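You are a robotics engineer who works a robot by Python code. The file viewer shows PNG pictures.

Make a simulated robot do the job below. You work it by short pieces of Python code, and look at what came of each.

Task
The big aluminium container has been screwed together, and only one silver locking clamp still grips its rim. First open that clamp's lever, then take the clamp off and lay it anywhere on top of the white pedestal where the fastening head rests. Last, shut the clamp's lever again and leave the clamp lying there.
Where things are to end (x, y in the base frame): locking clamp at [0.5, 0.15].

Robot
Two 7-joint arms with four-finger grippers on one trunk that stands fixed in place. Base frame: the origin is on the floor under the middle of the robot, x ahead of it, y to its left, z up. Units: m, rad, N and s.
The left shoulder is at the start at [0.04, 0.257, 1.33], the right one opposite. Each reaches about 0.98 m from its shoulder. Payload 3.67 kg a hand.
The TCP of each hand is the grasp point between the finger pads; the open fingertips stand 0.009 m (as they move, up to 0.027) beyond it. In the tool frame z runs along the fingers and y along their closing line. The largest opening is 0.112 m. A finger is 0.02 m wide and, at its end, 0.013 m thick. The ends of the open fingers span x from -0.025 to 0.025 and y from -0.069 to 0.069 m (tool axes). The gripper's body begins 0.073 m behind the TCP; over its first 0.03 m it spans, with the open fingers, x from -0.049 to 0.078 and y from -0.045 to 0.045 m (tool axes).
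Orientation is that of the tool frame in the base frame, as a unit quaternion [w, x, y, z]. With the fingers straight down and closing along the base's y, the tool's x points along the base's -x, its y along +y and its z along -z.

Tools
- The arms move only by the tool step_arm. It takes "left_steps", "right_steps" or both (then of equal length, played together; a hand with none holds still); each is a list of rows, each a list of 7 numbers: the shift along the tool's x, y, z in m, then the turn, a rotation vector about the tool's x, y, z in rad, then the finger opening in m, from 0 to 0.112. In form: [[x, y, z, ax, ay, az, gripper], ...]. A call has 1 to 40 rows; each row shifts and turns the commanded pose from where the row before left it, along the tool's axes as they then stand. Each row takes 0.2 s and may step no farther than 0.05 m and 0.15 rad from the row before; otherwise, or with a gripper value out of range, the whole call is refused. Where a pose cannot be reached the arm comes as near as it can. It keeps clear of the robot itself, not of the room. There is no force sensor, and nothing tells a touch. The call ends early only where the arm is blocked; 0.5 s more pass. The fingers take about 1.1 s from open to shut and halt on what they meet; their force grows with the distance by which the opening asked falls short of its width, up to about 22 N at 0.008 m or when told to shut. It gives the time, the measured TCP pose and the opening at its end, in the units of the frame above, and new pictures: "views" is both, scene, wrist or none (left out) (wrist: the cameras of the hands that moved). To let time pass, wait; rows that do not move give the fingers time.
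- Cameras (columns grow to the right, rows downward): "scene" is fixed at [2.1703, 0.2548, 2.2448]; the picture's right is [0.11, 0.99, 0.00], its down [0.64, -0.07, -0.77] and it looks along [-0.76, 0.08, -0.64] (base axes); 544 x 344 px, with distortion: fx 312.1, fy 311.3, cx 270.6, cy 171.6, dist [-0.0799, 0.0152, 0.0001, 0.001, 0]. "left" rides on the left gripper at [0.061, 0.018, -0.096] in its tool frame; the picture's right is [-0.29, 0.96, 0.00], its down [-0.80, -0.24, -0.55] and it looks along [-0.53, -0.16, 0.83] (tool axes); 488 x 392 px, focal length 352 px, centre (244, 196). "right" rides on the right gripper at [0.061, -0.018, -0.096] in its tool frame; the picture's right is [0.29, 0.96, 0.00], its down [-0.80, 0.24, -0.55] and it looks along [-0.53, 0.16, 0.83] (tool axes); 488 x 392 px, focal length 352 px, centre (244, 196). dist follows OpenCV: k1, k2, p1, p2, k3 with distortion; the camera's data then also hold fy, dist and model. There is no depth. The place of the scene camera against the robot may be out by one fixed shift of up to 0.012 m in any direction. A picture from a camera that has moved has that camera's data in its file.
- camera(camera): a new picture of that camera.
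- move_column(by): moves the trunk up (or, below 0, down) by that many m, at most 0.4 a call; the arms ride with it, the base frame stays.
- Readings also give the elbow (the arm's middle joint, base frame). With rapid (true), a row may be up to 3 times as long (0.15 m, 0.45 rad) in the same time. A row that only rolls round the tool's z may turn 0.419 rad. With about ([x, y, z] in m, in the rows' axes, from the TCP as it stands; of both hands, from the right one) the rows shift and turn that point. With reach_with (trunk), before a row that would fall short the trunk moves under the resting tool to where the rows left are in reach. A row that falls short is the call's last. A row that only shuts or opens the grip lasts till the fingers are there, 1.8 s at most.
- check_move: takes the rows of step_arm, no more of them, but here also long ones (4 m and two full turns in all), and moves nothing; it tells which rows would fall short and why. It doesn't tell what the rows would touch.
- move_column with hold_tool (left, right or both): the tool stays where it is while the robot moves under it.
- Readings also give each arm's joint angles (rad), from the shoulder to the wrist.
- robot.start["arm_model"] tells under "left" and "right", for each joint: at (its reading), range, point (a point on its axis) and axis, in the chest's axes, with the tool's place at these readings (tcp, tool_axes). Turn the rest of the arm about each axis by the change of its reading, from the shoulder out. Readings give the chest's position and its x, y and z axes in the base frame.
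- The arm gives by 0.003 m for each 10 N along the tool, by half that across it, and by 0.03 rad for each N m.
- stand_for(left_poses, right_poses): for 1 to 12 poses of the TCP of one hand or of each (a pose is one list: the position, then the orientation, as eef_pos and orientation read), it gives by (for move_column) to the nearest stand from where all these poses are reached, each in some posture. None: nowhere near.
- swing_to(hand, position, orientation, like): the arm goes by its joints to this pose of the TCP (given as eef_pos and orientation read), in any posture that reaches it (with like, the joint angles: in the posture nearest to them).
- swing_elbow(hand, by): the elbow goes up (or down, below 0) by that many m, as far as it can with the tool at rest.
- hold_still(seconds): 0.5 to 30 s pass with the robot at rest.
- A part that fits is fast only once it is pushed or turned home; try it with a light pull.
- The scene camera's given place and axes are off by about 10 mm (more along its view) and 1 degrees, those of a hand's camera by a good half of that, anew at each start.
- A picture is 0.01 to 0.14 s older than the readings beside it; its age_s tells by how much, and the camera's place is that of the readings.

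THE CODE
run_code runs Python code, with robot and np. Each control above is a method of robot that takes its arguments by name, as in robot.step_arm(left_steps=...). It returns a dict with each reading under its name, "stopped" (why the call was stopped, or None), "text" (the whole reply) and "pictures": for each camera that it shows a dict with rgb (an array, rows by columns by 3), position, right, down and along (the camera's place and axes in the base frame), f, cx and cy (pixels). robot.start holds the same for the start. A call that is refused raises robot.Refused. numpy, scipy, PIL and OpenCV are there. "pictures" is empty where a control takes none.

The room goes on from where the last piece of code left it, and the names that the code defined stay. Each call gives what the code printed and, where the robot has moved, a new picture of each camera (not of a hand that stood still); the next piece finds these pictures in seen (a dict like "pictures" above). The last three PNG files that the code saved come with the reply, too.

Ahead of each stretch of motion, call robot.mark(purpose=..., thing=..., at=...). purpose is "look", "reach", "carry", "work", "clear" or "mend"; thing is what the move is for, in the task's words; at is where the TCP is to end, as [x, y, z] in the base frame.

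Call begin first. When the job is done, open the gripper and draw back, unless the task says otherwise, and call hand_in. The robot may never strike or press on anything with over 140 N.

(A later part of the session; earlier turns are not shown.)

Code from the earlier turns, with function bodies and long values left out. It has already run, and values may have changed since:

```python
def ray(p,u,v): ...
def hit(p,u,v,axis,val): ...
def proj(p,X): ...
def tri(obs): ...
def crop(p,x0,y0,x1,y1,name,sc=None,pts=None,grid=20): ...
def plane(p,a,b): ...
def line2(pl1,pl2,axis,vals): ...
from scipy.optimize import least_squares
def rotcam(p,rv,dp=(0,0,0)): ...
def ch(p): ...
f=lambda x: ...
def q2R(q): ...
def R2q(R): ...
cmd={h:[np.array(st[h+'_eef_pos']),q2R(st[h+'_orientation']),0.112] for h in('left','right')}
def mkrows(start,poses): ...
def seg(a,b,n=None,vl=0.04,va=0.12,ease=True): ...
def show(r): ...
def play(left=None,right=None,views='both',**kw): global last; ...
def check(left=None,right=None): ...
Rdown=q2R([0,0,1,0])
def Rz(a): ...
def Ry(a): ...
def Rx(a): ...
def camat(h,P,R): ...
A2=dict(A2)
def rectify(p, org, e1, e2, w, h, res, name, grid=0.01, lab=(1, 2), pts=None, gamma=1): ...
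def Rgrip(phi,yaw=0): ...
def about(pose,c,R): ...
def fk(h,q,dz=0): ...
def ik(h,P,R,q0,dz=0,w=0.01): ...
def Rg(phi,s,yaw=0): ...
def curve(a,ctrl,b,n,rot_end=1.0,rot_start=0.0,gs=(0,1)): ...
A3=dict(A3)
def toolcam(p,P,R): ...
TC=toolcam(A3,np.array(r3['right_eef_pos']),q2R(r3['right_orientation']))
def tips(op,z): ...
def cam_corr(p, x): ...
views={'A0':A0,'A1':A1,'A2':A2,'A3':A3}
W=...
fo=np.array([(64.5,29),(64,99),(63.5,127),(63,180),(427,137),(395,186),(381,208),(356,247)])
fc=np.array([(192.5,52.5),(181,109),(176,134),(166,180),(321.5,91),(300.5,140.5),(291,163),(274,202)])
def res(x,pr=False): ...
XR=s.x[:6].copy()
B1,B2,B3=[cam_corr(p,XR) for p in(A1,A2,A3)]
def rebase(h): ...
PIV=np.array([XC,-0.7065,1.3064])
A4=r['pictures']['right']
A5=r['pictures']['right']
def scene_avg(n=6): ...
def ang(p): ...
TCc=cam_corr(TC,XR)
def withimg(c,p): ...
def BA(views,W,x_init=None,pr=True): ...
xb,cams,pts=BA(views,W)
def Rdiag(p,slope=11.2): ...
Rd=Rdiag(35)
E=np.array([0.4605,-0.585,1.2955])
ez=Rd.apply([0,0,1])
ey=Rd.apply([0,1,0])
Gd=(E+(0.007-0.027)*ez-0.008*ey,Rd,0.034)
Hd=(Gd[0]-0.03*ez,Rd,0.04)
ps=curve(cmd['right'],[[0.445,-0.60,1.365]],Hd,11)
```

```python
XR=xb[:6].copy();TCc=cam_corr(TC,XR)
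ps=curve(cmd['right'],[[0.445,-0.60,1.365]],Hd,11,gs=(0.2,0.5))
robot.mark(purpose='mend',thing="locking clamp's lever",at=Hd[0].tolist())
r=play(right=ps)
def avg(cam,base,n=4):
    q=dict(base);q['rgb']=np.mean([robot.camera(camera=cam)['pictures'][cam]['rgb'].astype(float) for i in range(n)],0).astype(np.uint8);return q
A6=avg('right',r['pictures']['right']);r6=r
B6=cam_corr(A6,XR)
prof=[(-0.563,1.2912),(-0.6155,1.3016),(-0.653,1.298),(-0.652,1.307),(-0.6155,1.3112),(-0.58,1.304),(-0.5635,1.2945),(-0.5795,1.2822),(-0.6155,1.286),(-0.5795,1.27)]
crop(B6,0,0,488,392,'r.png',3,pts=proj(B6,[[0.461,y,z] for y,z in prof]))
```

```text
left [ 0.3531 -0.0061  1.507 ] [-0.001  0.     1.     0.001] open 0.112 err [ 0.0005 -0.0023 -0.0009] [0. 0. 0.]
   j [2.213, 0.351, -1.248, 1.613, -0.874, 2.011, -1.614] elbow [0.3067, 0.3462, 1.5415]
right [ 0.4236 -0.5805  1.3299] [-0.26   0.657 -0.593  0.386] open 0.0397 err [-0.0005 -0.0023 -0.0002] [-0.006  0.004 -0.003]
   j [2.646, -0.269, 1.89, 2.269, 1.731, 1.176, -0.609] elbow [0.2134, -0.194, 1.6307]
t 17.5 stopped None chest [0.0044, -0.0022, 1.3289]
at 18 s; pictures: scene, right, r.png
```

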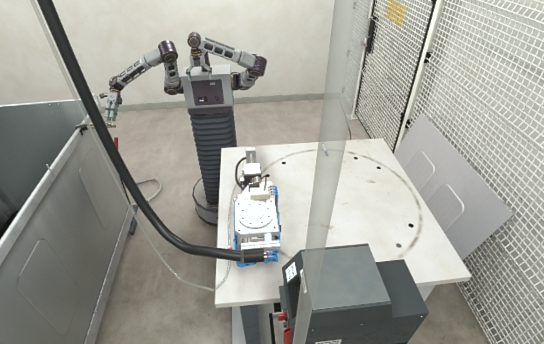

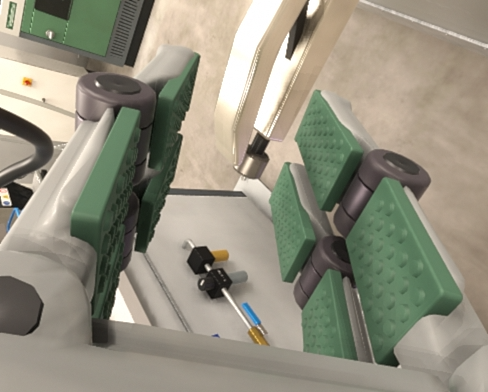

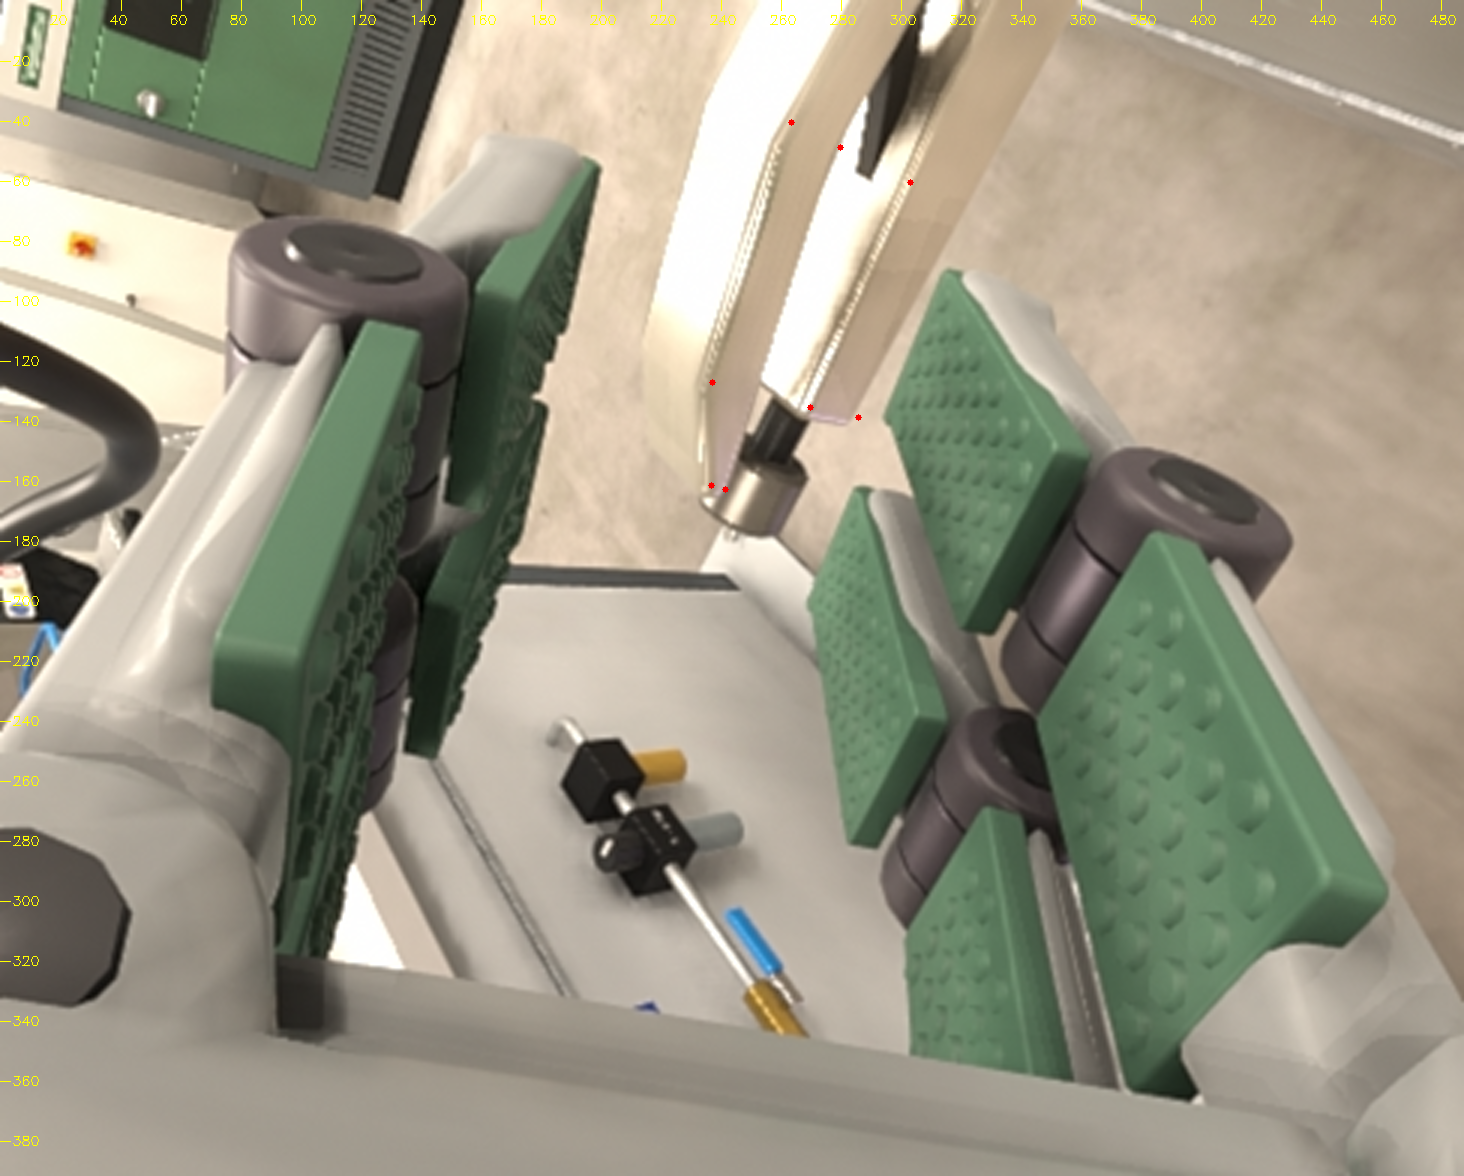

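```python
Pm=np.array(r6['right_eef_pos']);Rm=q2R(r6['right_orientation'])
obs={0:(239.5,164.5),1:(279,49),4:(261.5,41),5:(235,128),7:(268.5,137),9:(283.5,140)}
f=lambda d:np.r_[(proj(B6,np.array([[0.461,*prof[i]] for i in obs])+d)-np.array(list(obs.values()))).ravel()/1.0,d/0.0012]
d=least_squares(f,np.zeros(3),x_scale=0.001).x;print(d,f(d))
E=np.array([0.461,-0.585,1.2955])+d
Et=Rm.inv().apply(E-Pm);print('edge in tool',Et,'edge dir',Rm.inv().apply([0,-0.0525,0.0104])/0.0535)
sh=Et-np.array([0,0.008,0.0195]);print(sh)
Gd=(cmd['right'][0]+cmd['right'][1].apply(sh),cmd['right'][1],0.04)
ps=seg(cmd['right'],Gd,n=4)+[(Gd[0],Gd[1],0.0)]
robot.mark(purpose='reach',thing="locking clamp's lever",at=Gd[0].tolist())
r=play(right=ps)
A7=avg('right',r['pictures']['right']);r7=r
B7=cam_corr(A7,XR)
crop(B7,0,0,488,392,'r.png',3,pts=proj(B7,np.array([[0.461,y,z] for y,z in prof])+d))
```

```text
[-0.0004  0.0005  0.001 ] [ 0.3118 -0.4577 -1.0329  0.389   0.0271  0.2679  0.3785  0.1854 -0.1886
 -0.621   0.9531 -0.1598 -0.3661  0.4338  0.8658]
edge in tool [-0.0028  0.0059  0.0495] edge dir [1.0004 0.003  0.0038]
[-0.0028 -0.0021  0.03  ]
left [ 0.3512 -0.0052  1.5068] [-0.001  0.     1.     0.001] open 0.112 err [-0.0014 -0.0014 -0.0011] [0. 0. 0.]
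   j [2.213, 0.353, -1.248, 1.613, -0.876, 2.011, -1.616] elbow [0.3086, 0.3485, 1.5432]
right [ 0.4461 -0.5819  1.3108] [-0.265  0.653 -0.598  0.382] open 0.022 err [-0.0038 -0.0035 -0.0035] [-0.006 -0.002  0.014]
   j [2.602, -0.248, 1.946, 2.243, 1.801, 1.15, -0.611] elbow [0.2301, -0.1991, 1.6235]
t 19.3 stopped None chest [0.0032, -0.0018, 1.3288]
at 19 s; pictures: scene, right, r.png
```

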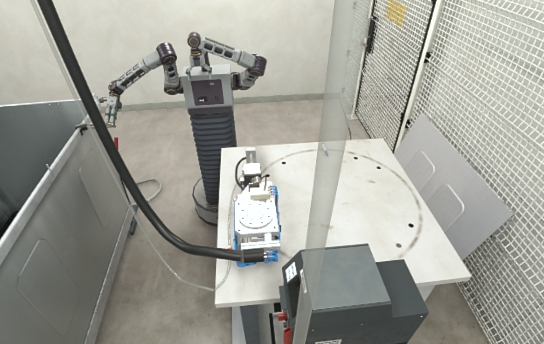

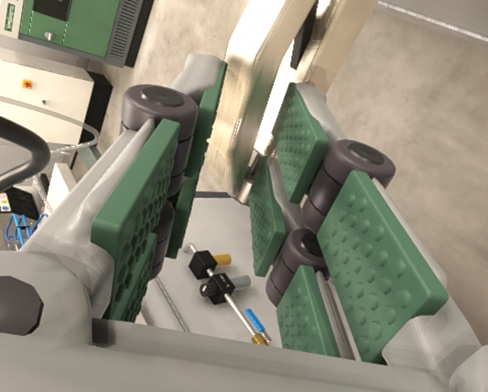

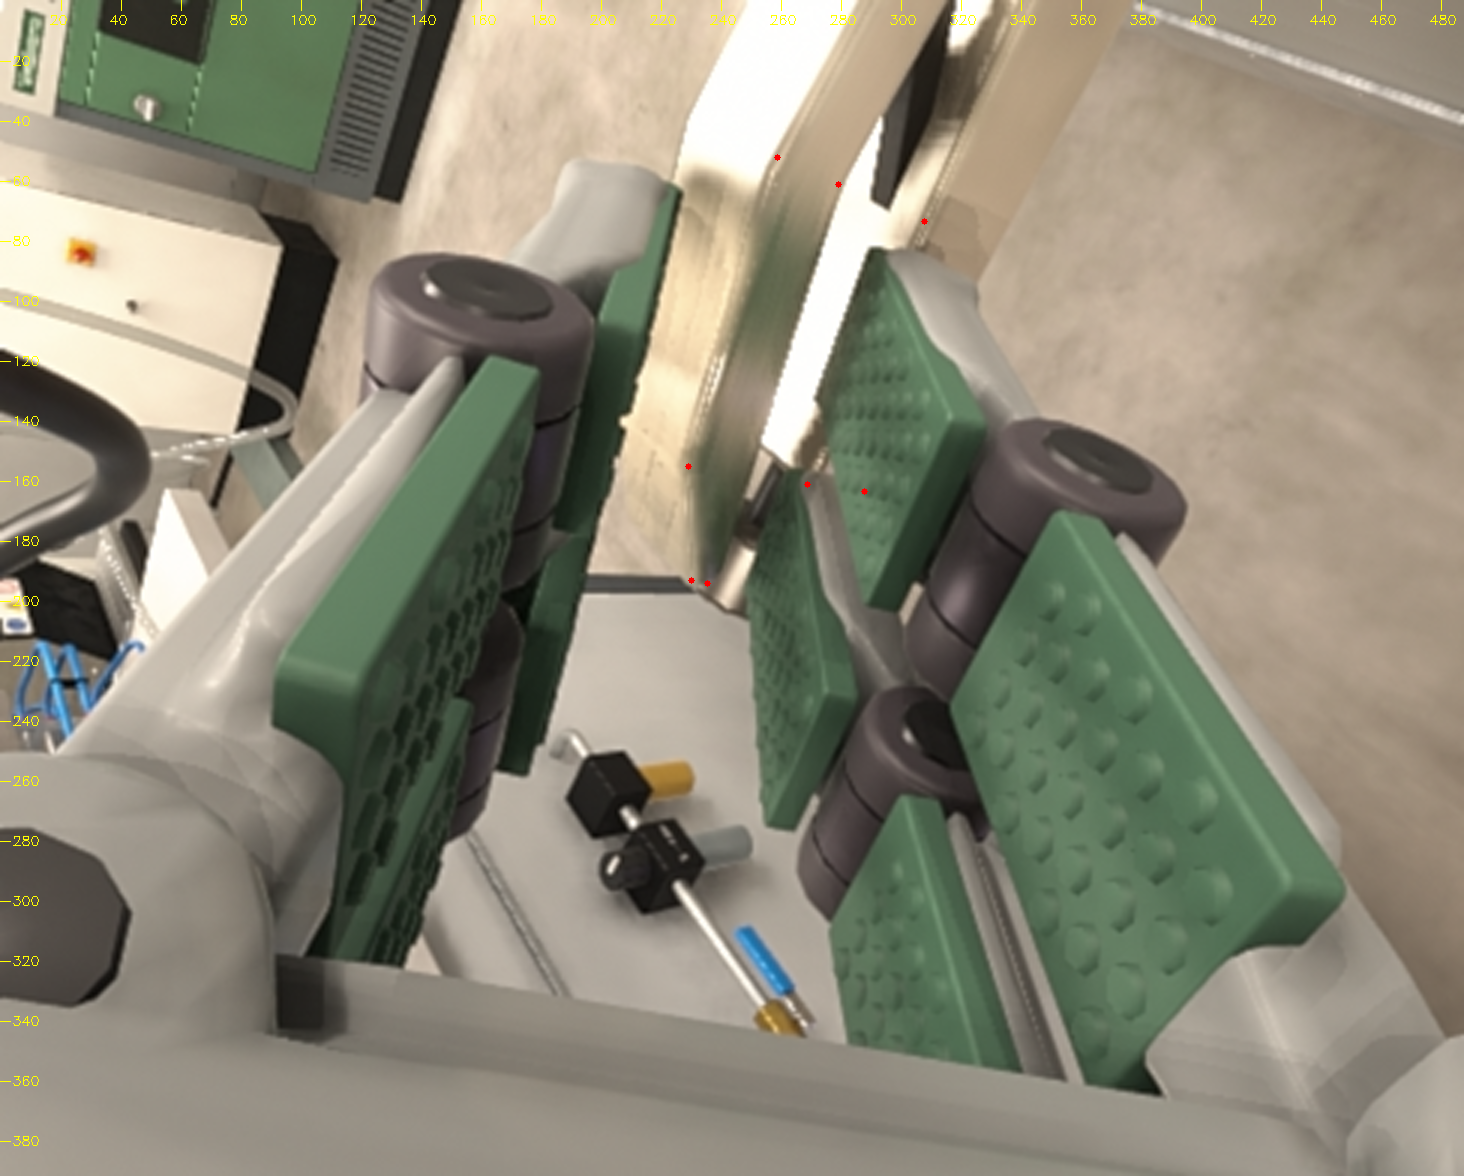

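```python
Pm=np.array(r7['right_eef_pos']);Rm=q2R(r7['right_orientation'])
obs={0:(234,195),1:(279.5,60),4:(258,52),5:(228.5,155)}
f=lambda dd:np.r_[(proj(B7,np.array([[0.461,*prof[i]] for i in obs])+dd)-np.array(list(obs.values()))).ravel()/1.0,(dd-d)/0.0012]
d7=least_squares(f,np.zeros(3),x_scale=0.001).x;print(d7)
for nm,q in (('lever bottom tail',[0.461,-0.563,1.2912]),('lever bottom hump',[0.461,-0.6155,1.3016]),('lever near top hump',[0.461,-0.6155,1.3112]),('lever far top hump',[0.4785,-0.6155,1.3112]),('lever far top -.58',[0.4785,-0.58,1.304]),('handle top end',[0.461,-0.5795,1.2822]),('handle top .6155',[0.461,-0.6155,1.286]),('knob',[0.469,-0.563,1.277])):
    print(nm,Rm.inv().apply(np.array(q)+d7-Pm))
crop(B7,190,20,350,220,'r.png',6,grid=10)
rectify(withimg(TCc,A7),[0.025,-0.05,0.04],[0,1,0],[0,0,-1],0.10,0.07,0.00008,'f7.png',grid=0.005)
```

```text
[-0.0008  0.0005  0.0016]
lever bottom tail [-0.0224  0.0035  0.0195]
lever bottom hump [0.0311 0.0027 0.0194]
lever near top hump [ 0.0329 -0.005   0.014 ]
lever far top hump [ 0.0327 -0.0151  0.0283]
lever far top -.58 [-0.0035 -0.0144  0.0284]
handle top end [-0.0078  0.0131  0.0265]
handle top .6155 [0.0283 0.0153 0.0283]
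knob [-0.025   0.0103  0.0341]
at 19 s; pictures: r.png, f7.png
```

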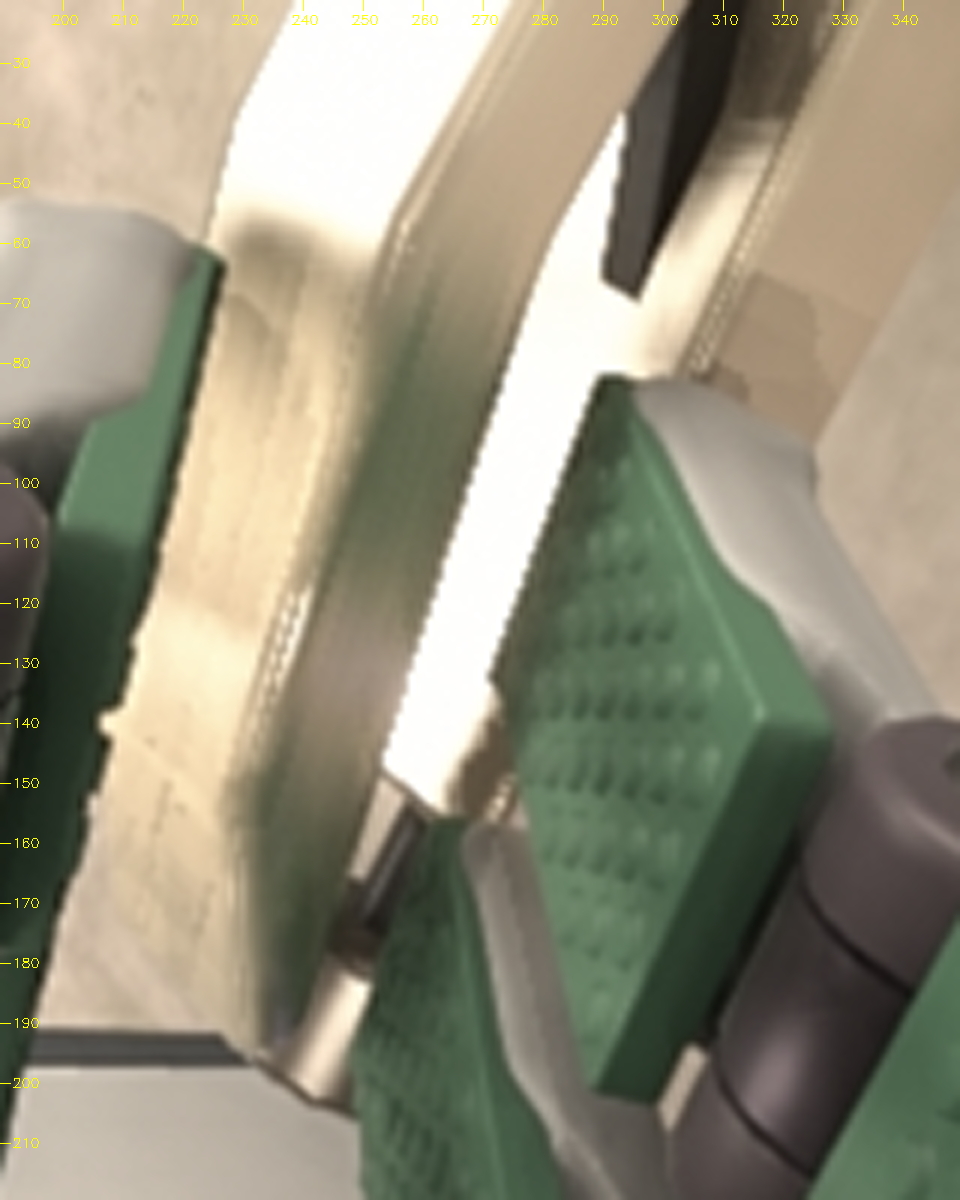

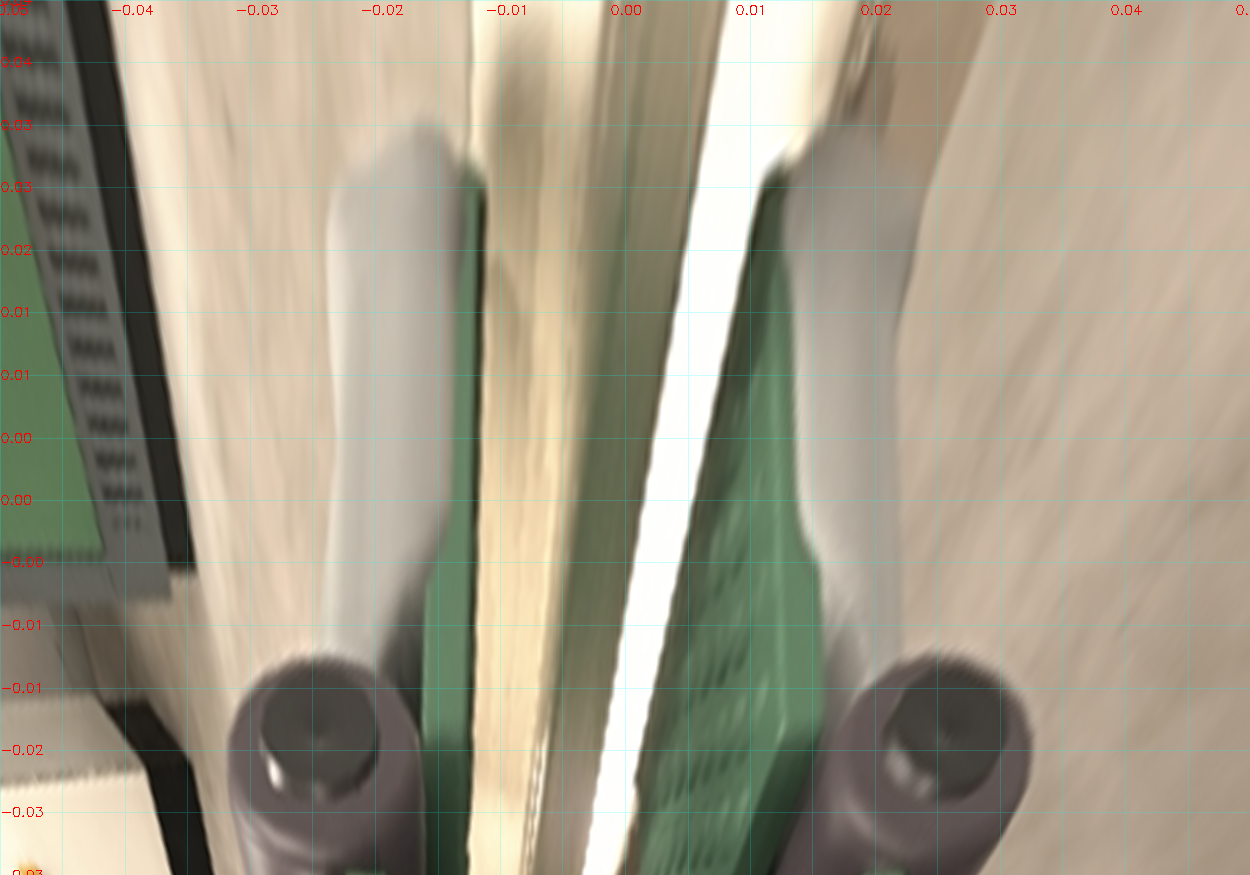

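```python
PIV=np.array([0.4695,-0.7062,1.3068])
G1=(cmd['right'][0]+cmd['right'][1].apply([0,0,-0.0015]),cmd['right'][1],0.0)
ps=[G1,about(G1,PIV,Rx(0.7))]
robot.mark(purpose='work',thing="locking clamp's lever",at=about(G1,PIV,Rx(25))[0].tolist())
r=play(right=ps)
A8=avg('right',r['pictures']['right']);r8=r
B8=cam_corr(A8,XR)
crop(B8,190,20,350,220,'r.png',6,grid=10)
```

```text
left [ 0.3522 -0.0063  1.5071] [-0.001  0.     1.     0.002] open 0.112 err [-0.0004 -0.0025 -0.0008] [-0.002  0.    -0.   ]
   j [2.213, 0.354, -1.248, 1.614, -0.876, 2.011, -1.616] elbow [0.3086, 0.3485, 1.5432]
right [ 0.4461 -0.582   1.3111] [-0.268  0.652 -0.599  0.379] open 0.0218 err [-0.0026 -0.0036 -0.0056] [-0.006 -0.001  0.011]
   j [2.606, -0.246, 1.944, 2.243, 1.792, 1.155, -0.6] elbow [0.229, -0.1999, 1.6239]
t 20.0 stopped None chest [0.0053, -0.0037, 1.3282]
at 20 s; pictures: scene, r.png
```

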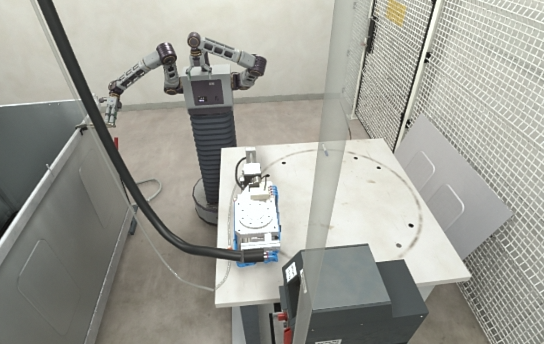

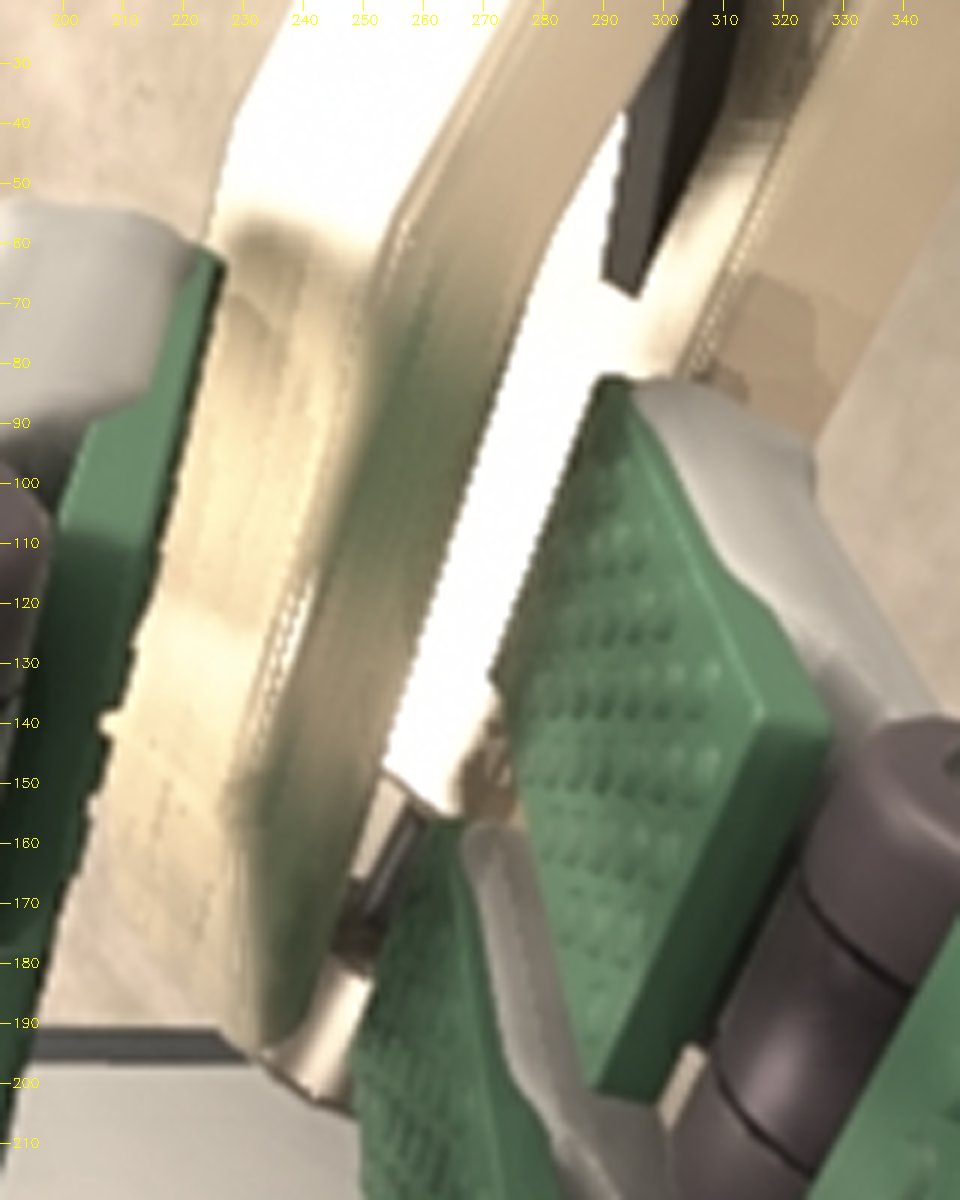

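```python
ps=[about(G1,PIV,Rx(t)) for t in(1.5,2.5,3.5)]
r=play(right=ps)
A9=avg('right',r['pictures']['right']);r9=r
B9=cam_corr(A9,XR)
crop(B9,190,20,350,220,'r.png',6,grid=10)
```

```text
left [ 0.3508 -0.0052  1.5071] [-0.001  0.     1.     0.002] open 0.112 err [-0.0018 -0.0014 -0.0008] [-0.002  0.    -0.   ]
   j [2.213, 0.358, -1.246, 1.62, -0.873, 2.011, -1.614] elbow [0.3068, 0.3517, 1.5419]
right [ 0.4414 -0.5812  1.3178] [-0.274  0.65  -0.61   0.361] open 0.0082 err [-0.0073 -0.0022 -0.0051] [-0.027  0.005  0.002]
   j [2.615, -0.251, 1.925, 2.227, 1.731, 1.173, -0.529] elbow [0.2249, -0.2005, 1.6224]
t 21.0 stopped None chest [0.0045, -0.0043, 1.329]
at 21 s; pictures: scene, right, r.png
```

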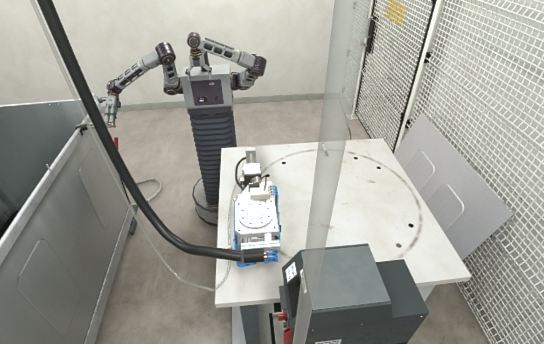

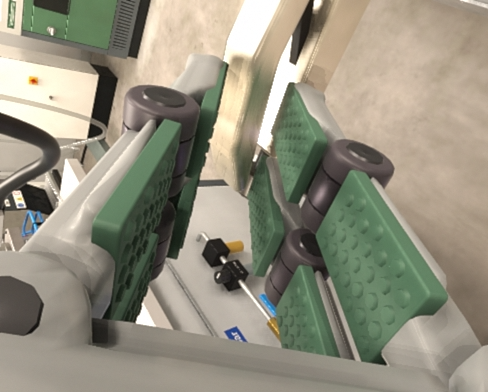

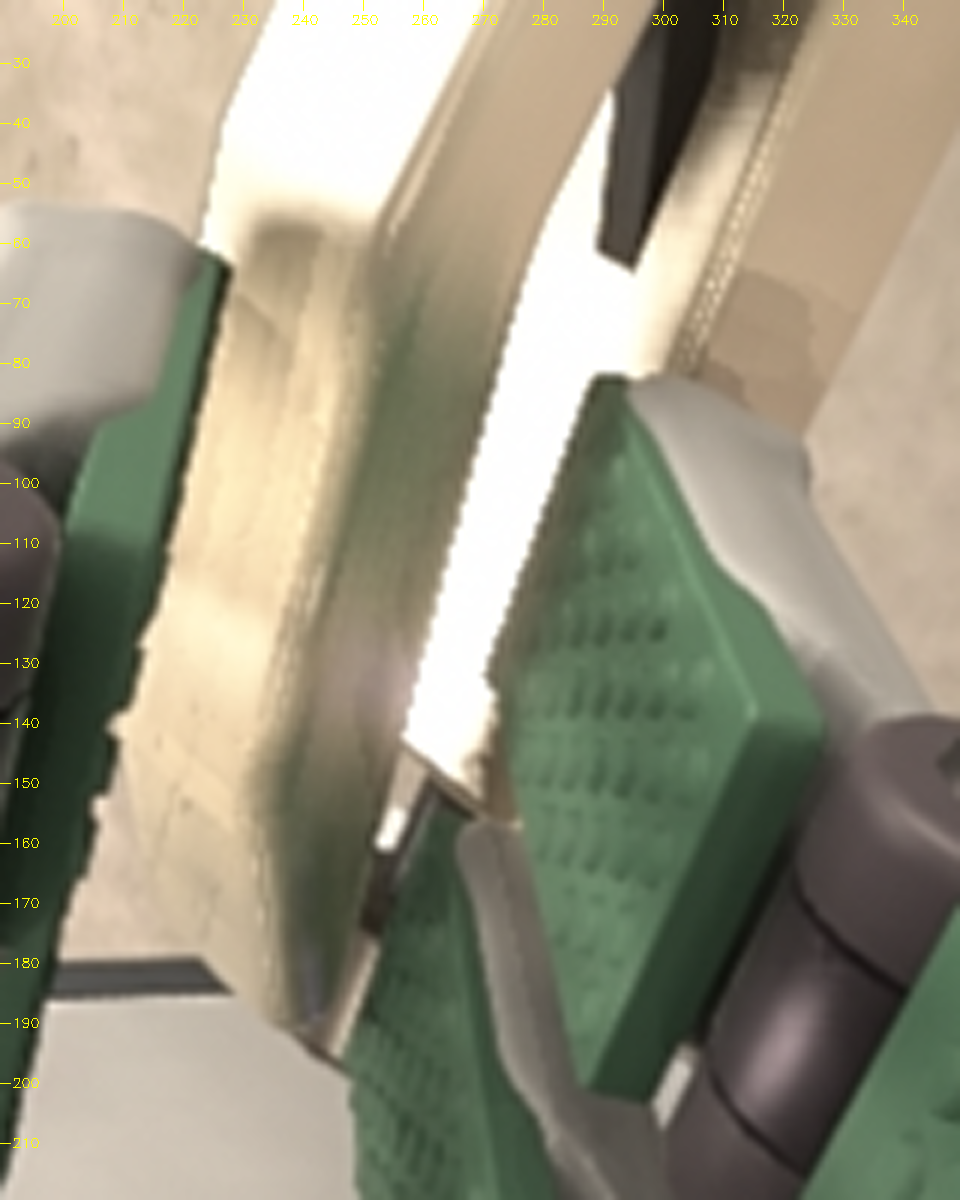

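```python
c=robot.camera(camera='right');print(c['text'],c['pictures']['right']['age_s'])
r=robot.hold_still(seconds=0.5);last=r;show(r)
c=robot.camera(camera='right');print(c['pictures']['right']['age_s'])
A10=c['pictures']['right'];B10=cam_corr(A10,XR)
crop(B10,0,0,488,392,'r.png',3)
```

```text
taken 0.112
left [ 0.3513 -0.0046  1.5082] [-0.001  0.     1.     0.001] open 0.112 err [-0.0013 -0.0008  0.0003] [0. 0. 0.]
   j [2.211, 0.349, -1.25, 1.609, -0.878, 2.011, -1.618] elbow [0.3046, 0.347, 1.541]
right [ 0.4415 -0.5776  1.3225] [-0.28   0.648 -0.606  0.367] open 0.0002 err [-0.0072  0.0014 -0.0004] [-0.008  0.004  0.   ]
   j [2.618, -0.246, 1.927, 2.222, 1.745, 1.176, -0.534] elbow [0.2229, -0.2007, 1.6272]
t 21.5 stopped None chest [0.0022, -0.0004, 1.3293]
0.122
at 21 s; pictures: scene, right, r.png
```

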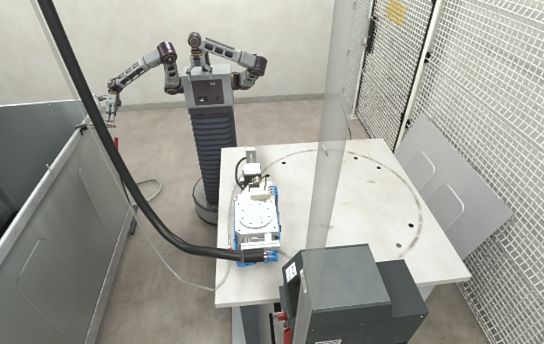

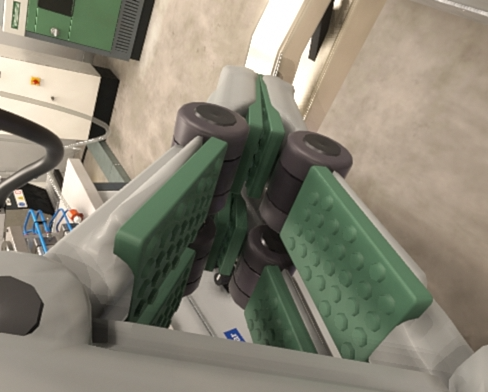

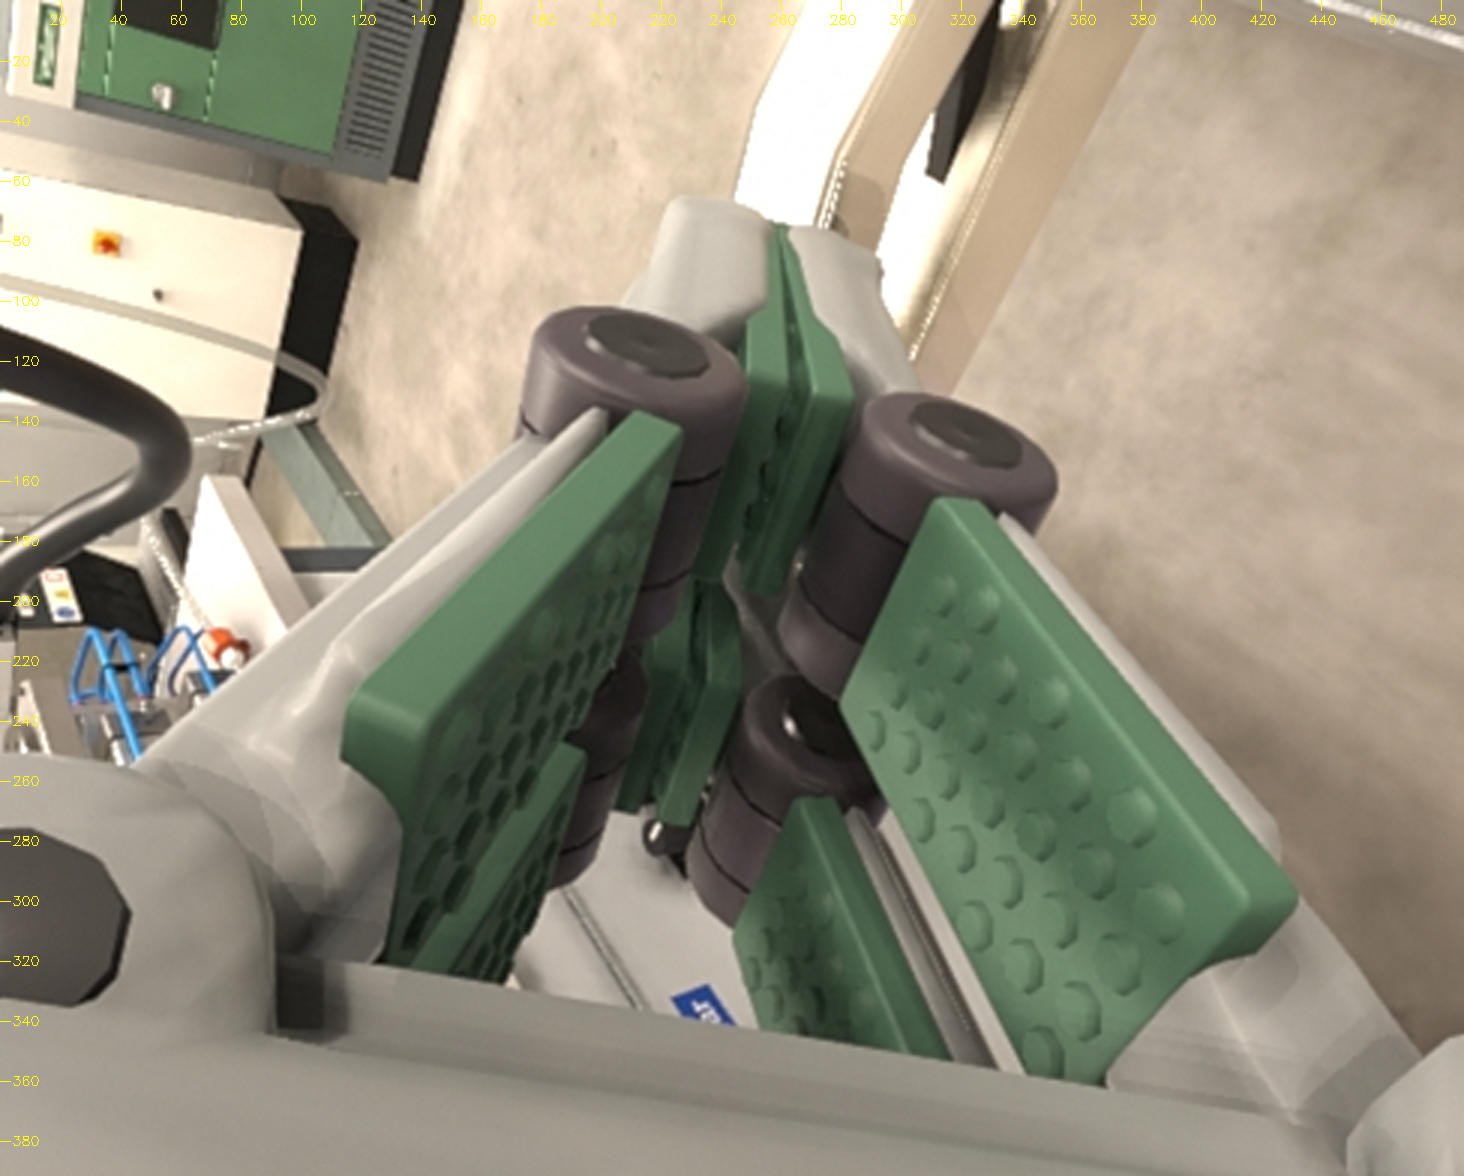

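```python
def Rhook(p,slope,gam): return Rdiag(p,slope)*Ry(gam)
Ec=np.array([0.4605,-0.576,1.2925])   # lever's bottom near edge where the finger's leading corner goes
def hookpose(R0,gam,depth,below):
    R=R0*Ry(gam);corner=Ec+R0.apply([0,below,depth])
    return (corner-R.apply([0.025,0.0565,0.009]),R,0.112)
R0=Rdiag(30,8)
q=np.array(last['right_joint angles'])
for gam in(0,-15,-22):
    Hh=hookpose(R0,gam,-0.012,0.002);qq,e=ik('right',Hh[0],Hh[1],q);print(gam,Hh[0],qq.round(2),e,fk('right',qq)[2][5])
Hh=hookpose(R0,-20,-0.012,0.002);Gh=hookpose(R0,-20,0.009,0.002)
back=(cmd['right'][0]+cmd['right'][1].apply([0,0,-0.028]),cmd['right'][1],0.112)
ps=[(p[0],p[1],0.112) for p in curve(cmd['right'],[back[0]+cmd['right'][1].apply([0,0,-0.02])],Hh,9,rot_start=0.15)]
for i,p in enumerate(ps):
    g=min(0.112,max(0,(i+1)*0.02-0.005));tz=0.027-0.018*(g/0.112)**2
    print(p[0],g,p[0]+p[1].apply([0.025,g/2,tz]),p[0]+p[1].apply([0.025,-g/2,tz]))
check(right=ps+[Gh]+[about(Gh,PIV,Rx(t)) for t in range(5,45,5)])
```

```text
0 [ 0.4696 -0.5432  1.3462] [ 2.65 -0.33  2.    2.26  1.85  1.17 -0.53] 1.2262590301432339e-05 [ 0.2777 -0.5278  1.4558]
-15 [ 0.4642 -0.5459  1.3497] [ 2.67 -0.15  1.97  2.11  1.63  1.38 -0.5 ] 2.0155314193268834e-05 [ 0.2789 -0.5879  1.4635]
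-22 [ 0.462  -0.5477  1.3512] [ 2.66 -0.07  1.96  2.03  1.55  1.47 -0.48] 3.297145625372022e-05 [ 0.2841 -0.6157  1.4644]
[ 0.4453 -0.5786  1.3253] 0.015 [ 0.4629 -0.6063  1.3074] [ 0.4715 -0.6046  1.3196]
[ 0.4396 -0.5775  1.3299] 0.035 [ 0.4505 -0.606   1.3046] [ 0.4705 -0.6022  1.3331]
[ 0.4337 -0.5749  1.3364] 0.055 [ 0.4383 -0.6032  1.3037] [ 0.4692 -0.5969  1.3488]
[ 0.4324 -0.5694  1.3434] 0.075 [ 0.43   -0.5978  1.3037] [ 0.4712 -0.5891  1.3657]
[ 0.4376 -0.5631  1.3475] 0.095 [ 0.4273 -0.5921  1.3013] [ 0.4784 -0.5808  1.3806]
[ 0.4447 -0.5577  1.3494] 0.112 [ 0.4275 -0.5876  1.2979] [ 0.4865 -0.5741  1.3922]
[ 0.4525 -0.5528  1.3504] 0.112 [ 0.4371 -0.582   1.2979] [ 0.4947 -0.5684  1.393 ]
[ 0.459  -0.5492  1.3507] 0.112 [ 0.4449 -0.5777  1.2975] [ 0.5015 -0.5642  1.3932]
[ 0.4626 -0.5472  1.3508] 0.112 [ 0.4494 -0.5753  1.2972] [ 0.5054 -0.5618  1.3932]
every row is in reach
at 21 s; pictures: scene
```

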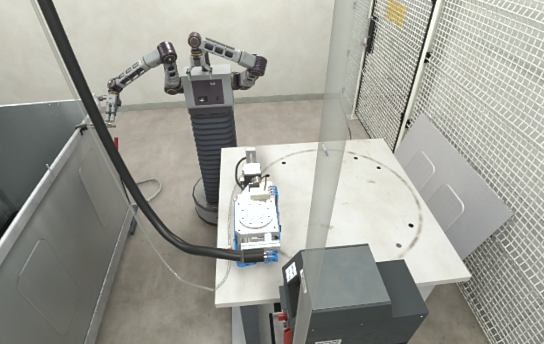

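```python
b0=(cmd['right'][0]+cmd['right'][1].apply([0,0,-0.012]),cmd['right'][1],0.0)
ps=[b0]+[(p[0],p[1],0.112) for p in curve(b0,[b0[0]+b0[1].apply([0,0,-0.04])],Hh,9,rot_start=0.1)]
ps+=[ps[-1]]
robot.mark(purpose='mend',thing="locking clamp's lever",at=Hh[0].tolist())
r=play(right=ps)
A11=r['pictures']['right'];r11=r
B11=cam_corr(A11,XR)
crop(B11,244,0,488,300,'r.png',4,pts=proj(B11,np.array([[0.461,y,z] for y,z in prof])))
```

```text
left [ 0.3523 -0.0045  1.5074] [-0.001  0.     1.     0.001] open 0.112 err [-0.0003 -0.0007 -0.0005] [0. 0. 0.]
   j [2.213, 0.353, -1.248, 1.616, -0.876, 2.011, -1.614] elbow [0.3055, 0.3503, 1.5416]
right [ 0.4619 -0.5484  1.3508] [-0.407  0.695 -0.523  0.278] open 0.112 err [-0.0007 -0.0012  0.    ] [-0.001 -0.002 -0.   ]
   j [2.69, -0.093, 1.963, 2.061, 1.552, 1.442, -0.492] elbow [0.2078, -0.2543, 1.642]
t 24.0 stopped None chest [0.0046, -0.0024, 1.3285]
at 24 s; pictures: scene, right, r.png
```

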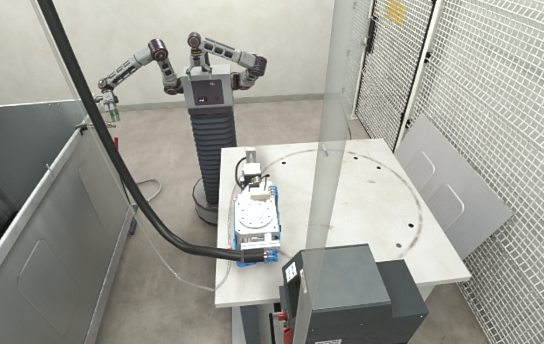

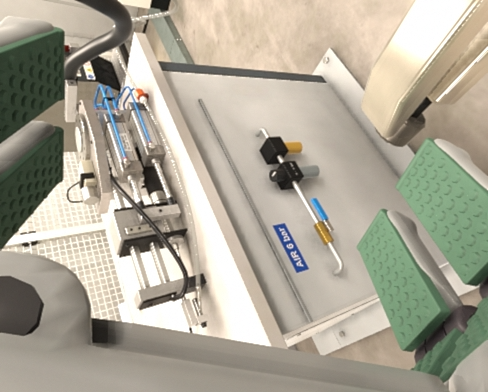

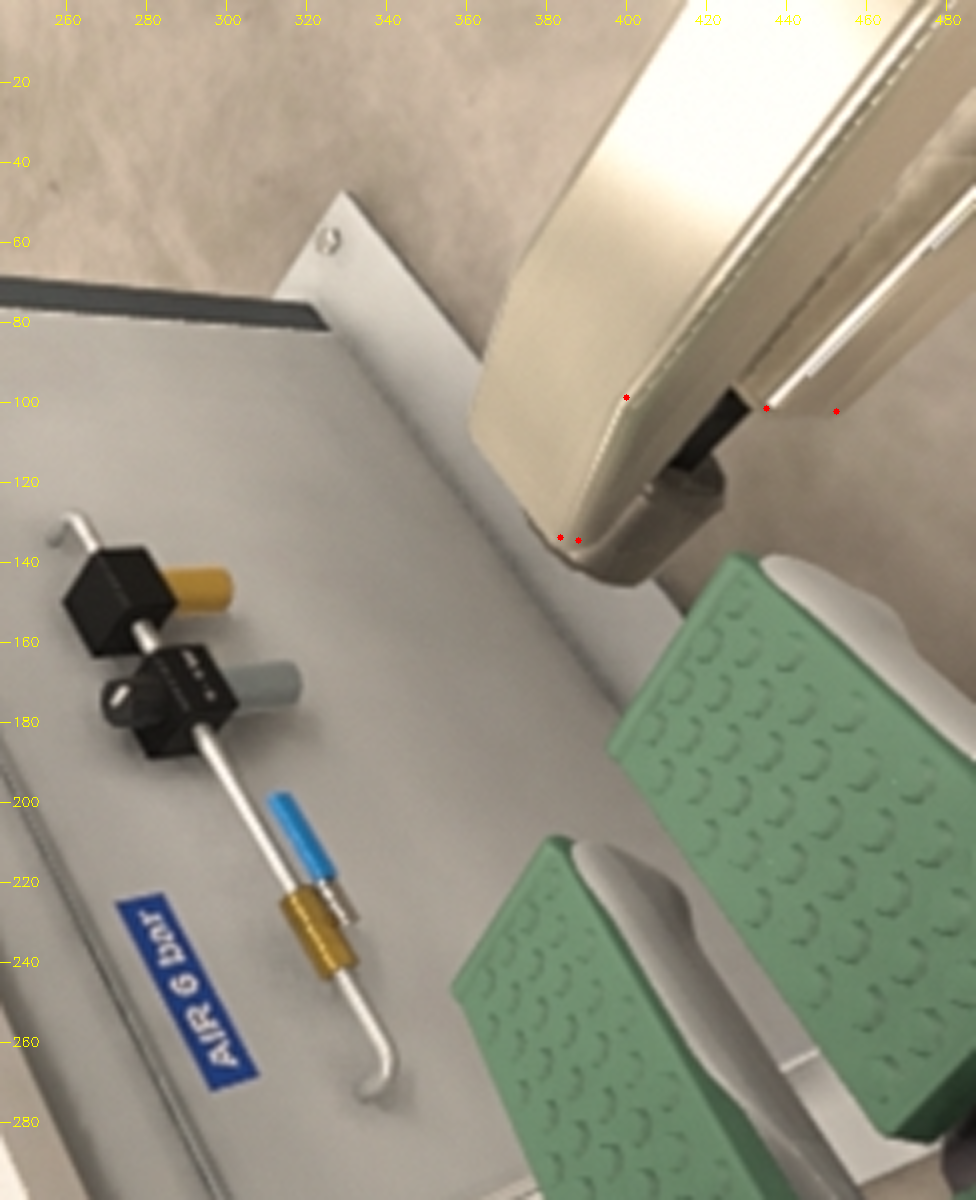

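```python
OFF=np.array([0.0005,0.0012,0.0005])
Gh=hookpose(R0,-20,0.010,0.0025);Gh=(Gh[0]+OFF,Gh[1],0.112)
ps=seg(cmd['right'],Gh,n=4)+[Gh]
robot.mark(purpose='reach',thing="locking clamp's lever",at=Gh[0].tolist())
r=play(right=ps)
A12=r['pictures']['right'];r12=r
B12=cam_corr(A12,XR)
crop(B12,358,50,488,200,'r.png',7,pts=proj(B12,np.array([[0.461,y,z] for y,z in prof])),grid=10)
def corner(r): return np.array(r['right_eef_pos'])+q2R(r['right_orientation']).apply([0.025,0.0565,0.009])
print(corner(r),R0.inv().apply(corner(r)-Ec))
```

```text
left [ 0.3508 -0.0026  1.508 ] [-0.001  0.     1.     0.001] open 0.112 err [-0.0018  0.0012  0.0001] [0. 0. 0.]
   j [2.21, 0.351, -1.25, 1.609, -0.88, 2.011, -1.62] elbow [0.3068, 0.3498, 1.5412]
right [ 0.4745 -0.5471  1.3402] [-0.399  0.694 -0.534  0.273] open 0.113 err [-0.0074  0.0005  0.0003] [-0.023  0.009  0.016]
   j [2.653, -0.089, 1.991, 2.035, 1.576, 1.412, -0.464] elbow [0.2156, -0.2562, 1.6348]
t 25.5 stopped None chest [0.0007, -0.0005, 1.3287]
[ 0.4592 -0.575   1.2865] [-0.0018  0.0057  0.0018]
at 25 s; pictures: scene, right, r.png
```

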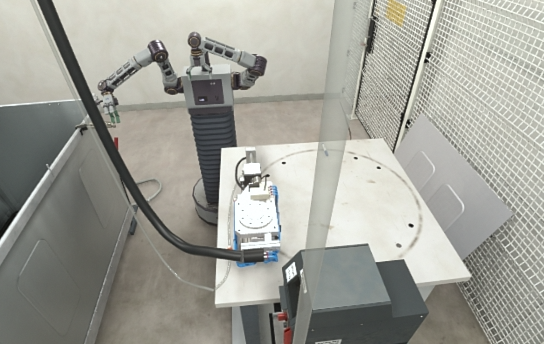

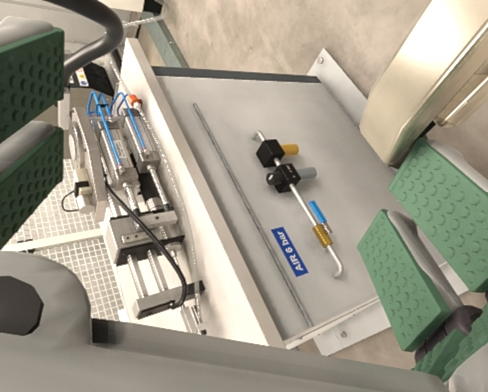

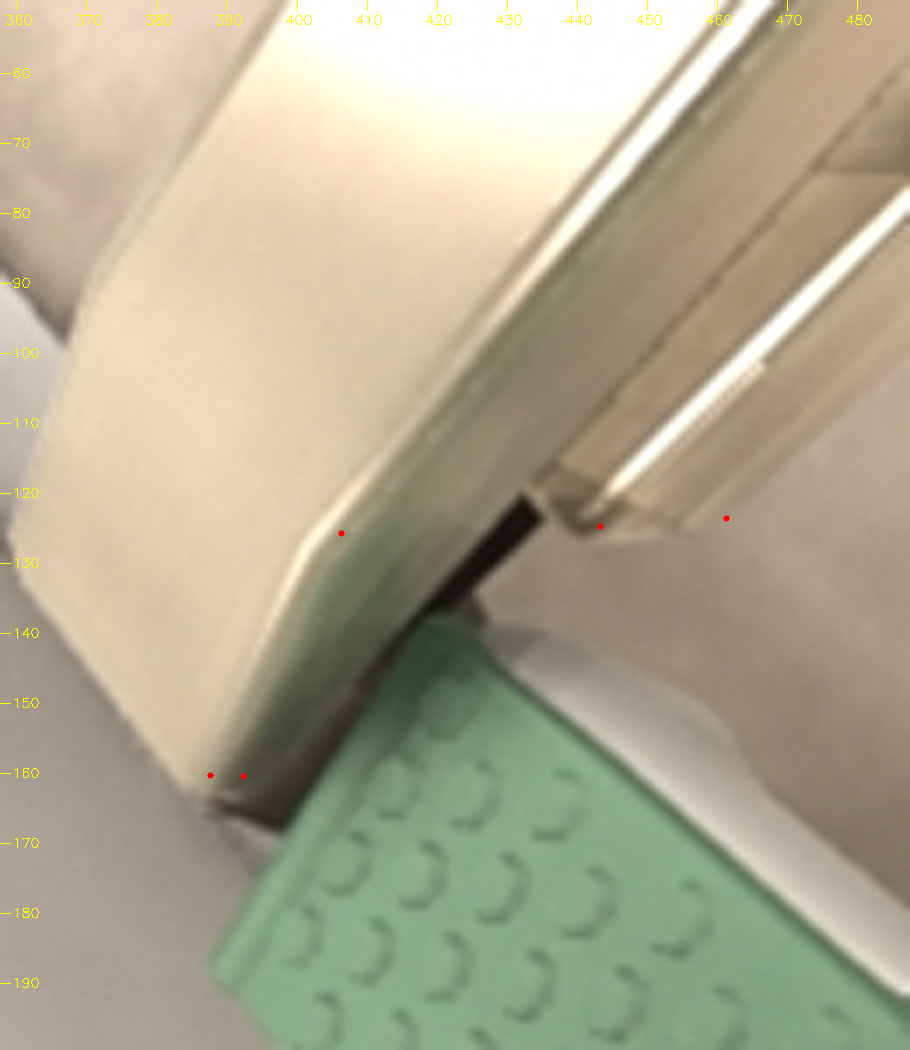

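```python
crop(B11,358,50,488,200,'r11.png',7,grid=10)
# clamp features seen in several close views, solved together with per-view pose noise
views2={'A2':A2,'A3':A3,'A4':A4,'A6':A6,'A7':A7,'A11':A11,'A12':A12}
crop(B6,200,100,310,190,'r6.png',10,grid=10)
crop(B2,330,155,385,215,'r2.png',16,grid=5)
```

```text
at 25 s; pictures: r11.png, r6.png, r2.png
```

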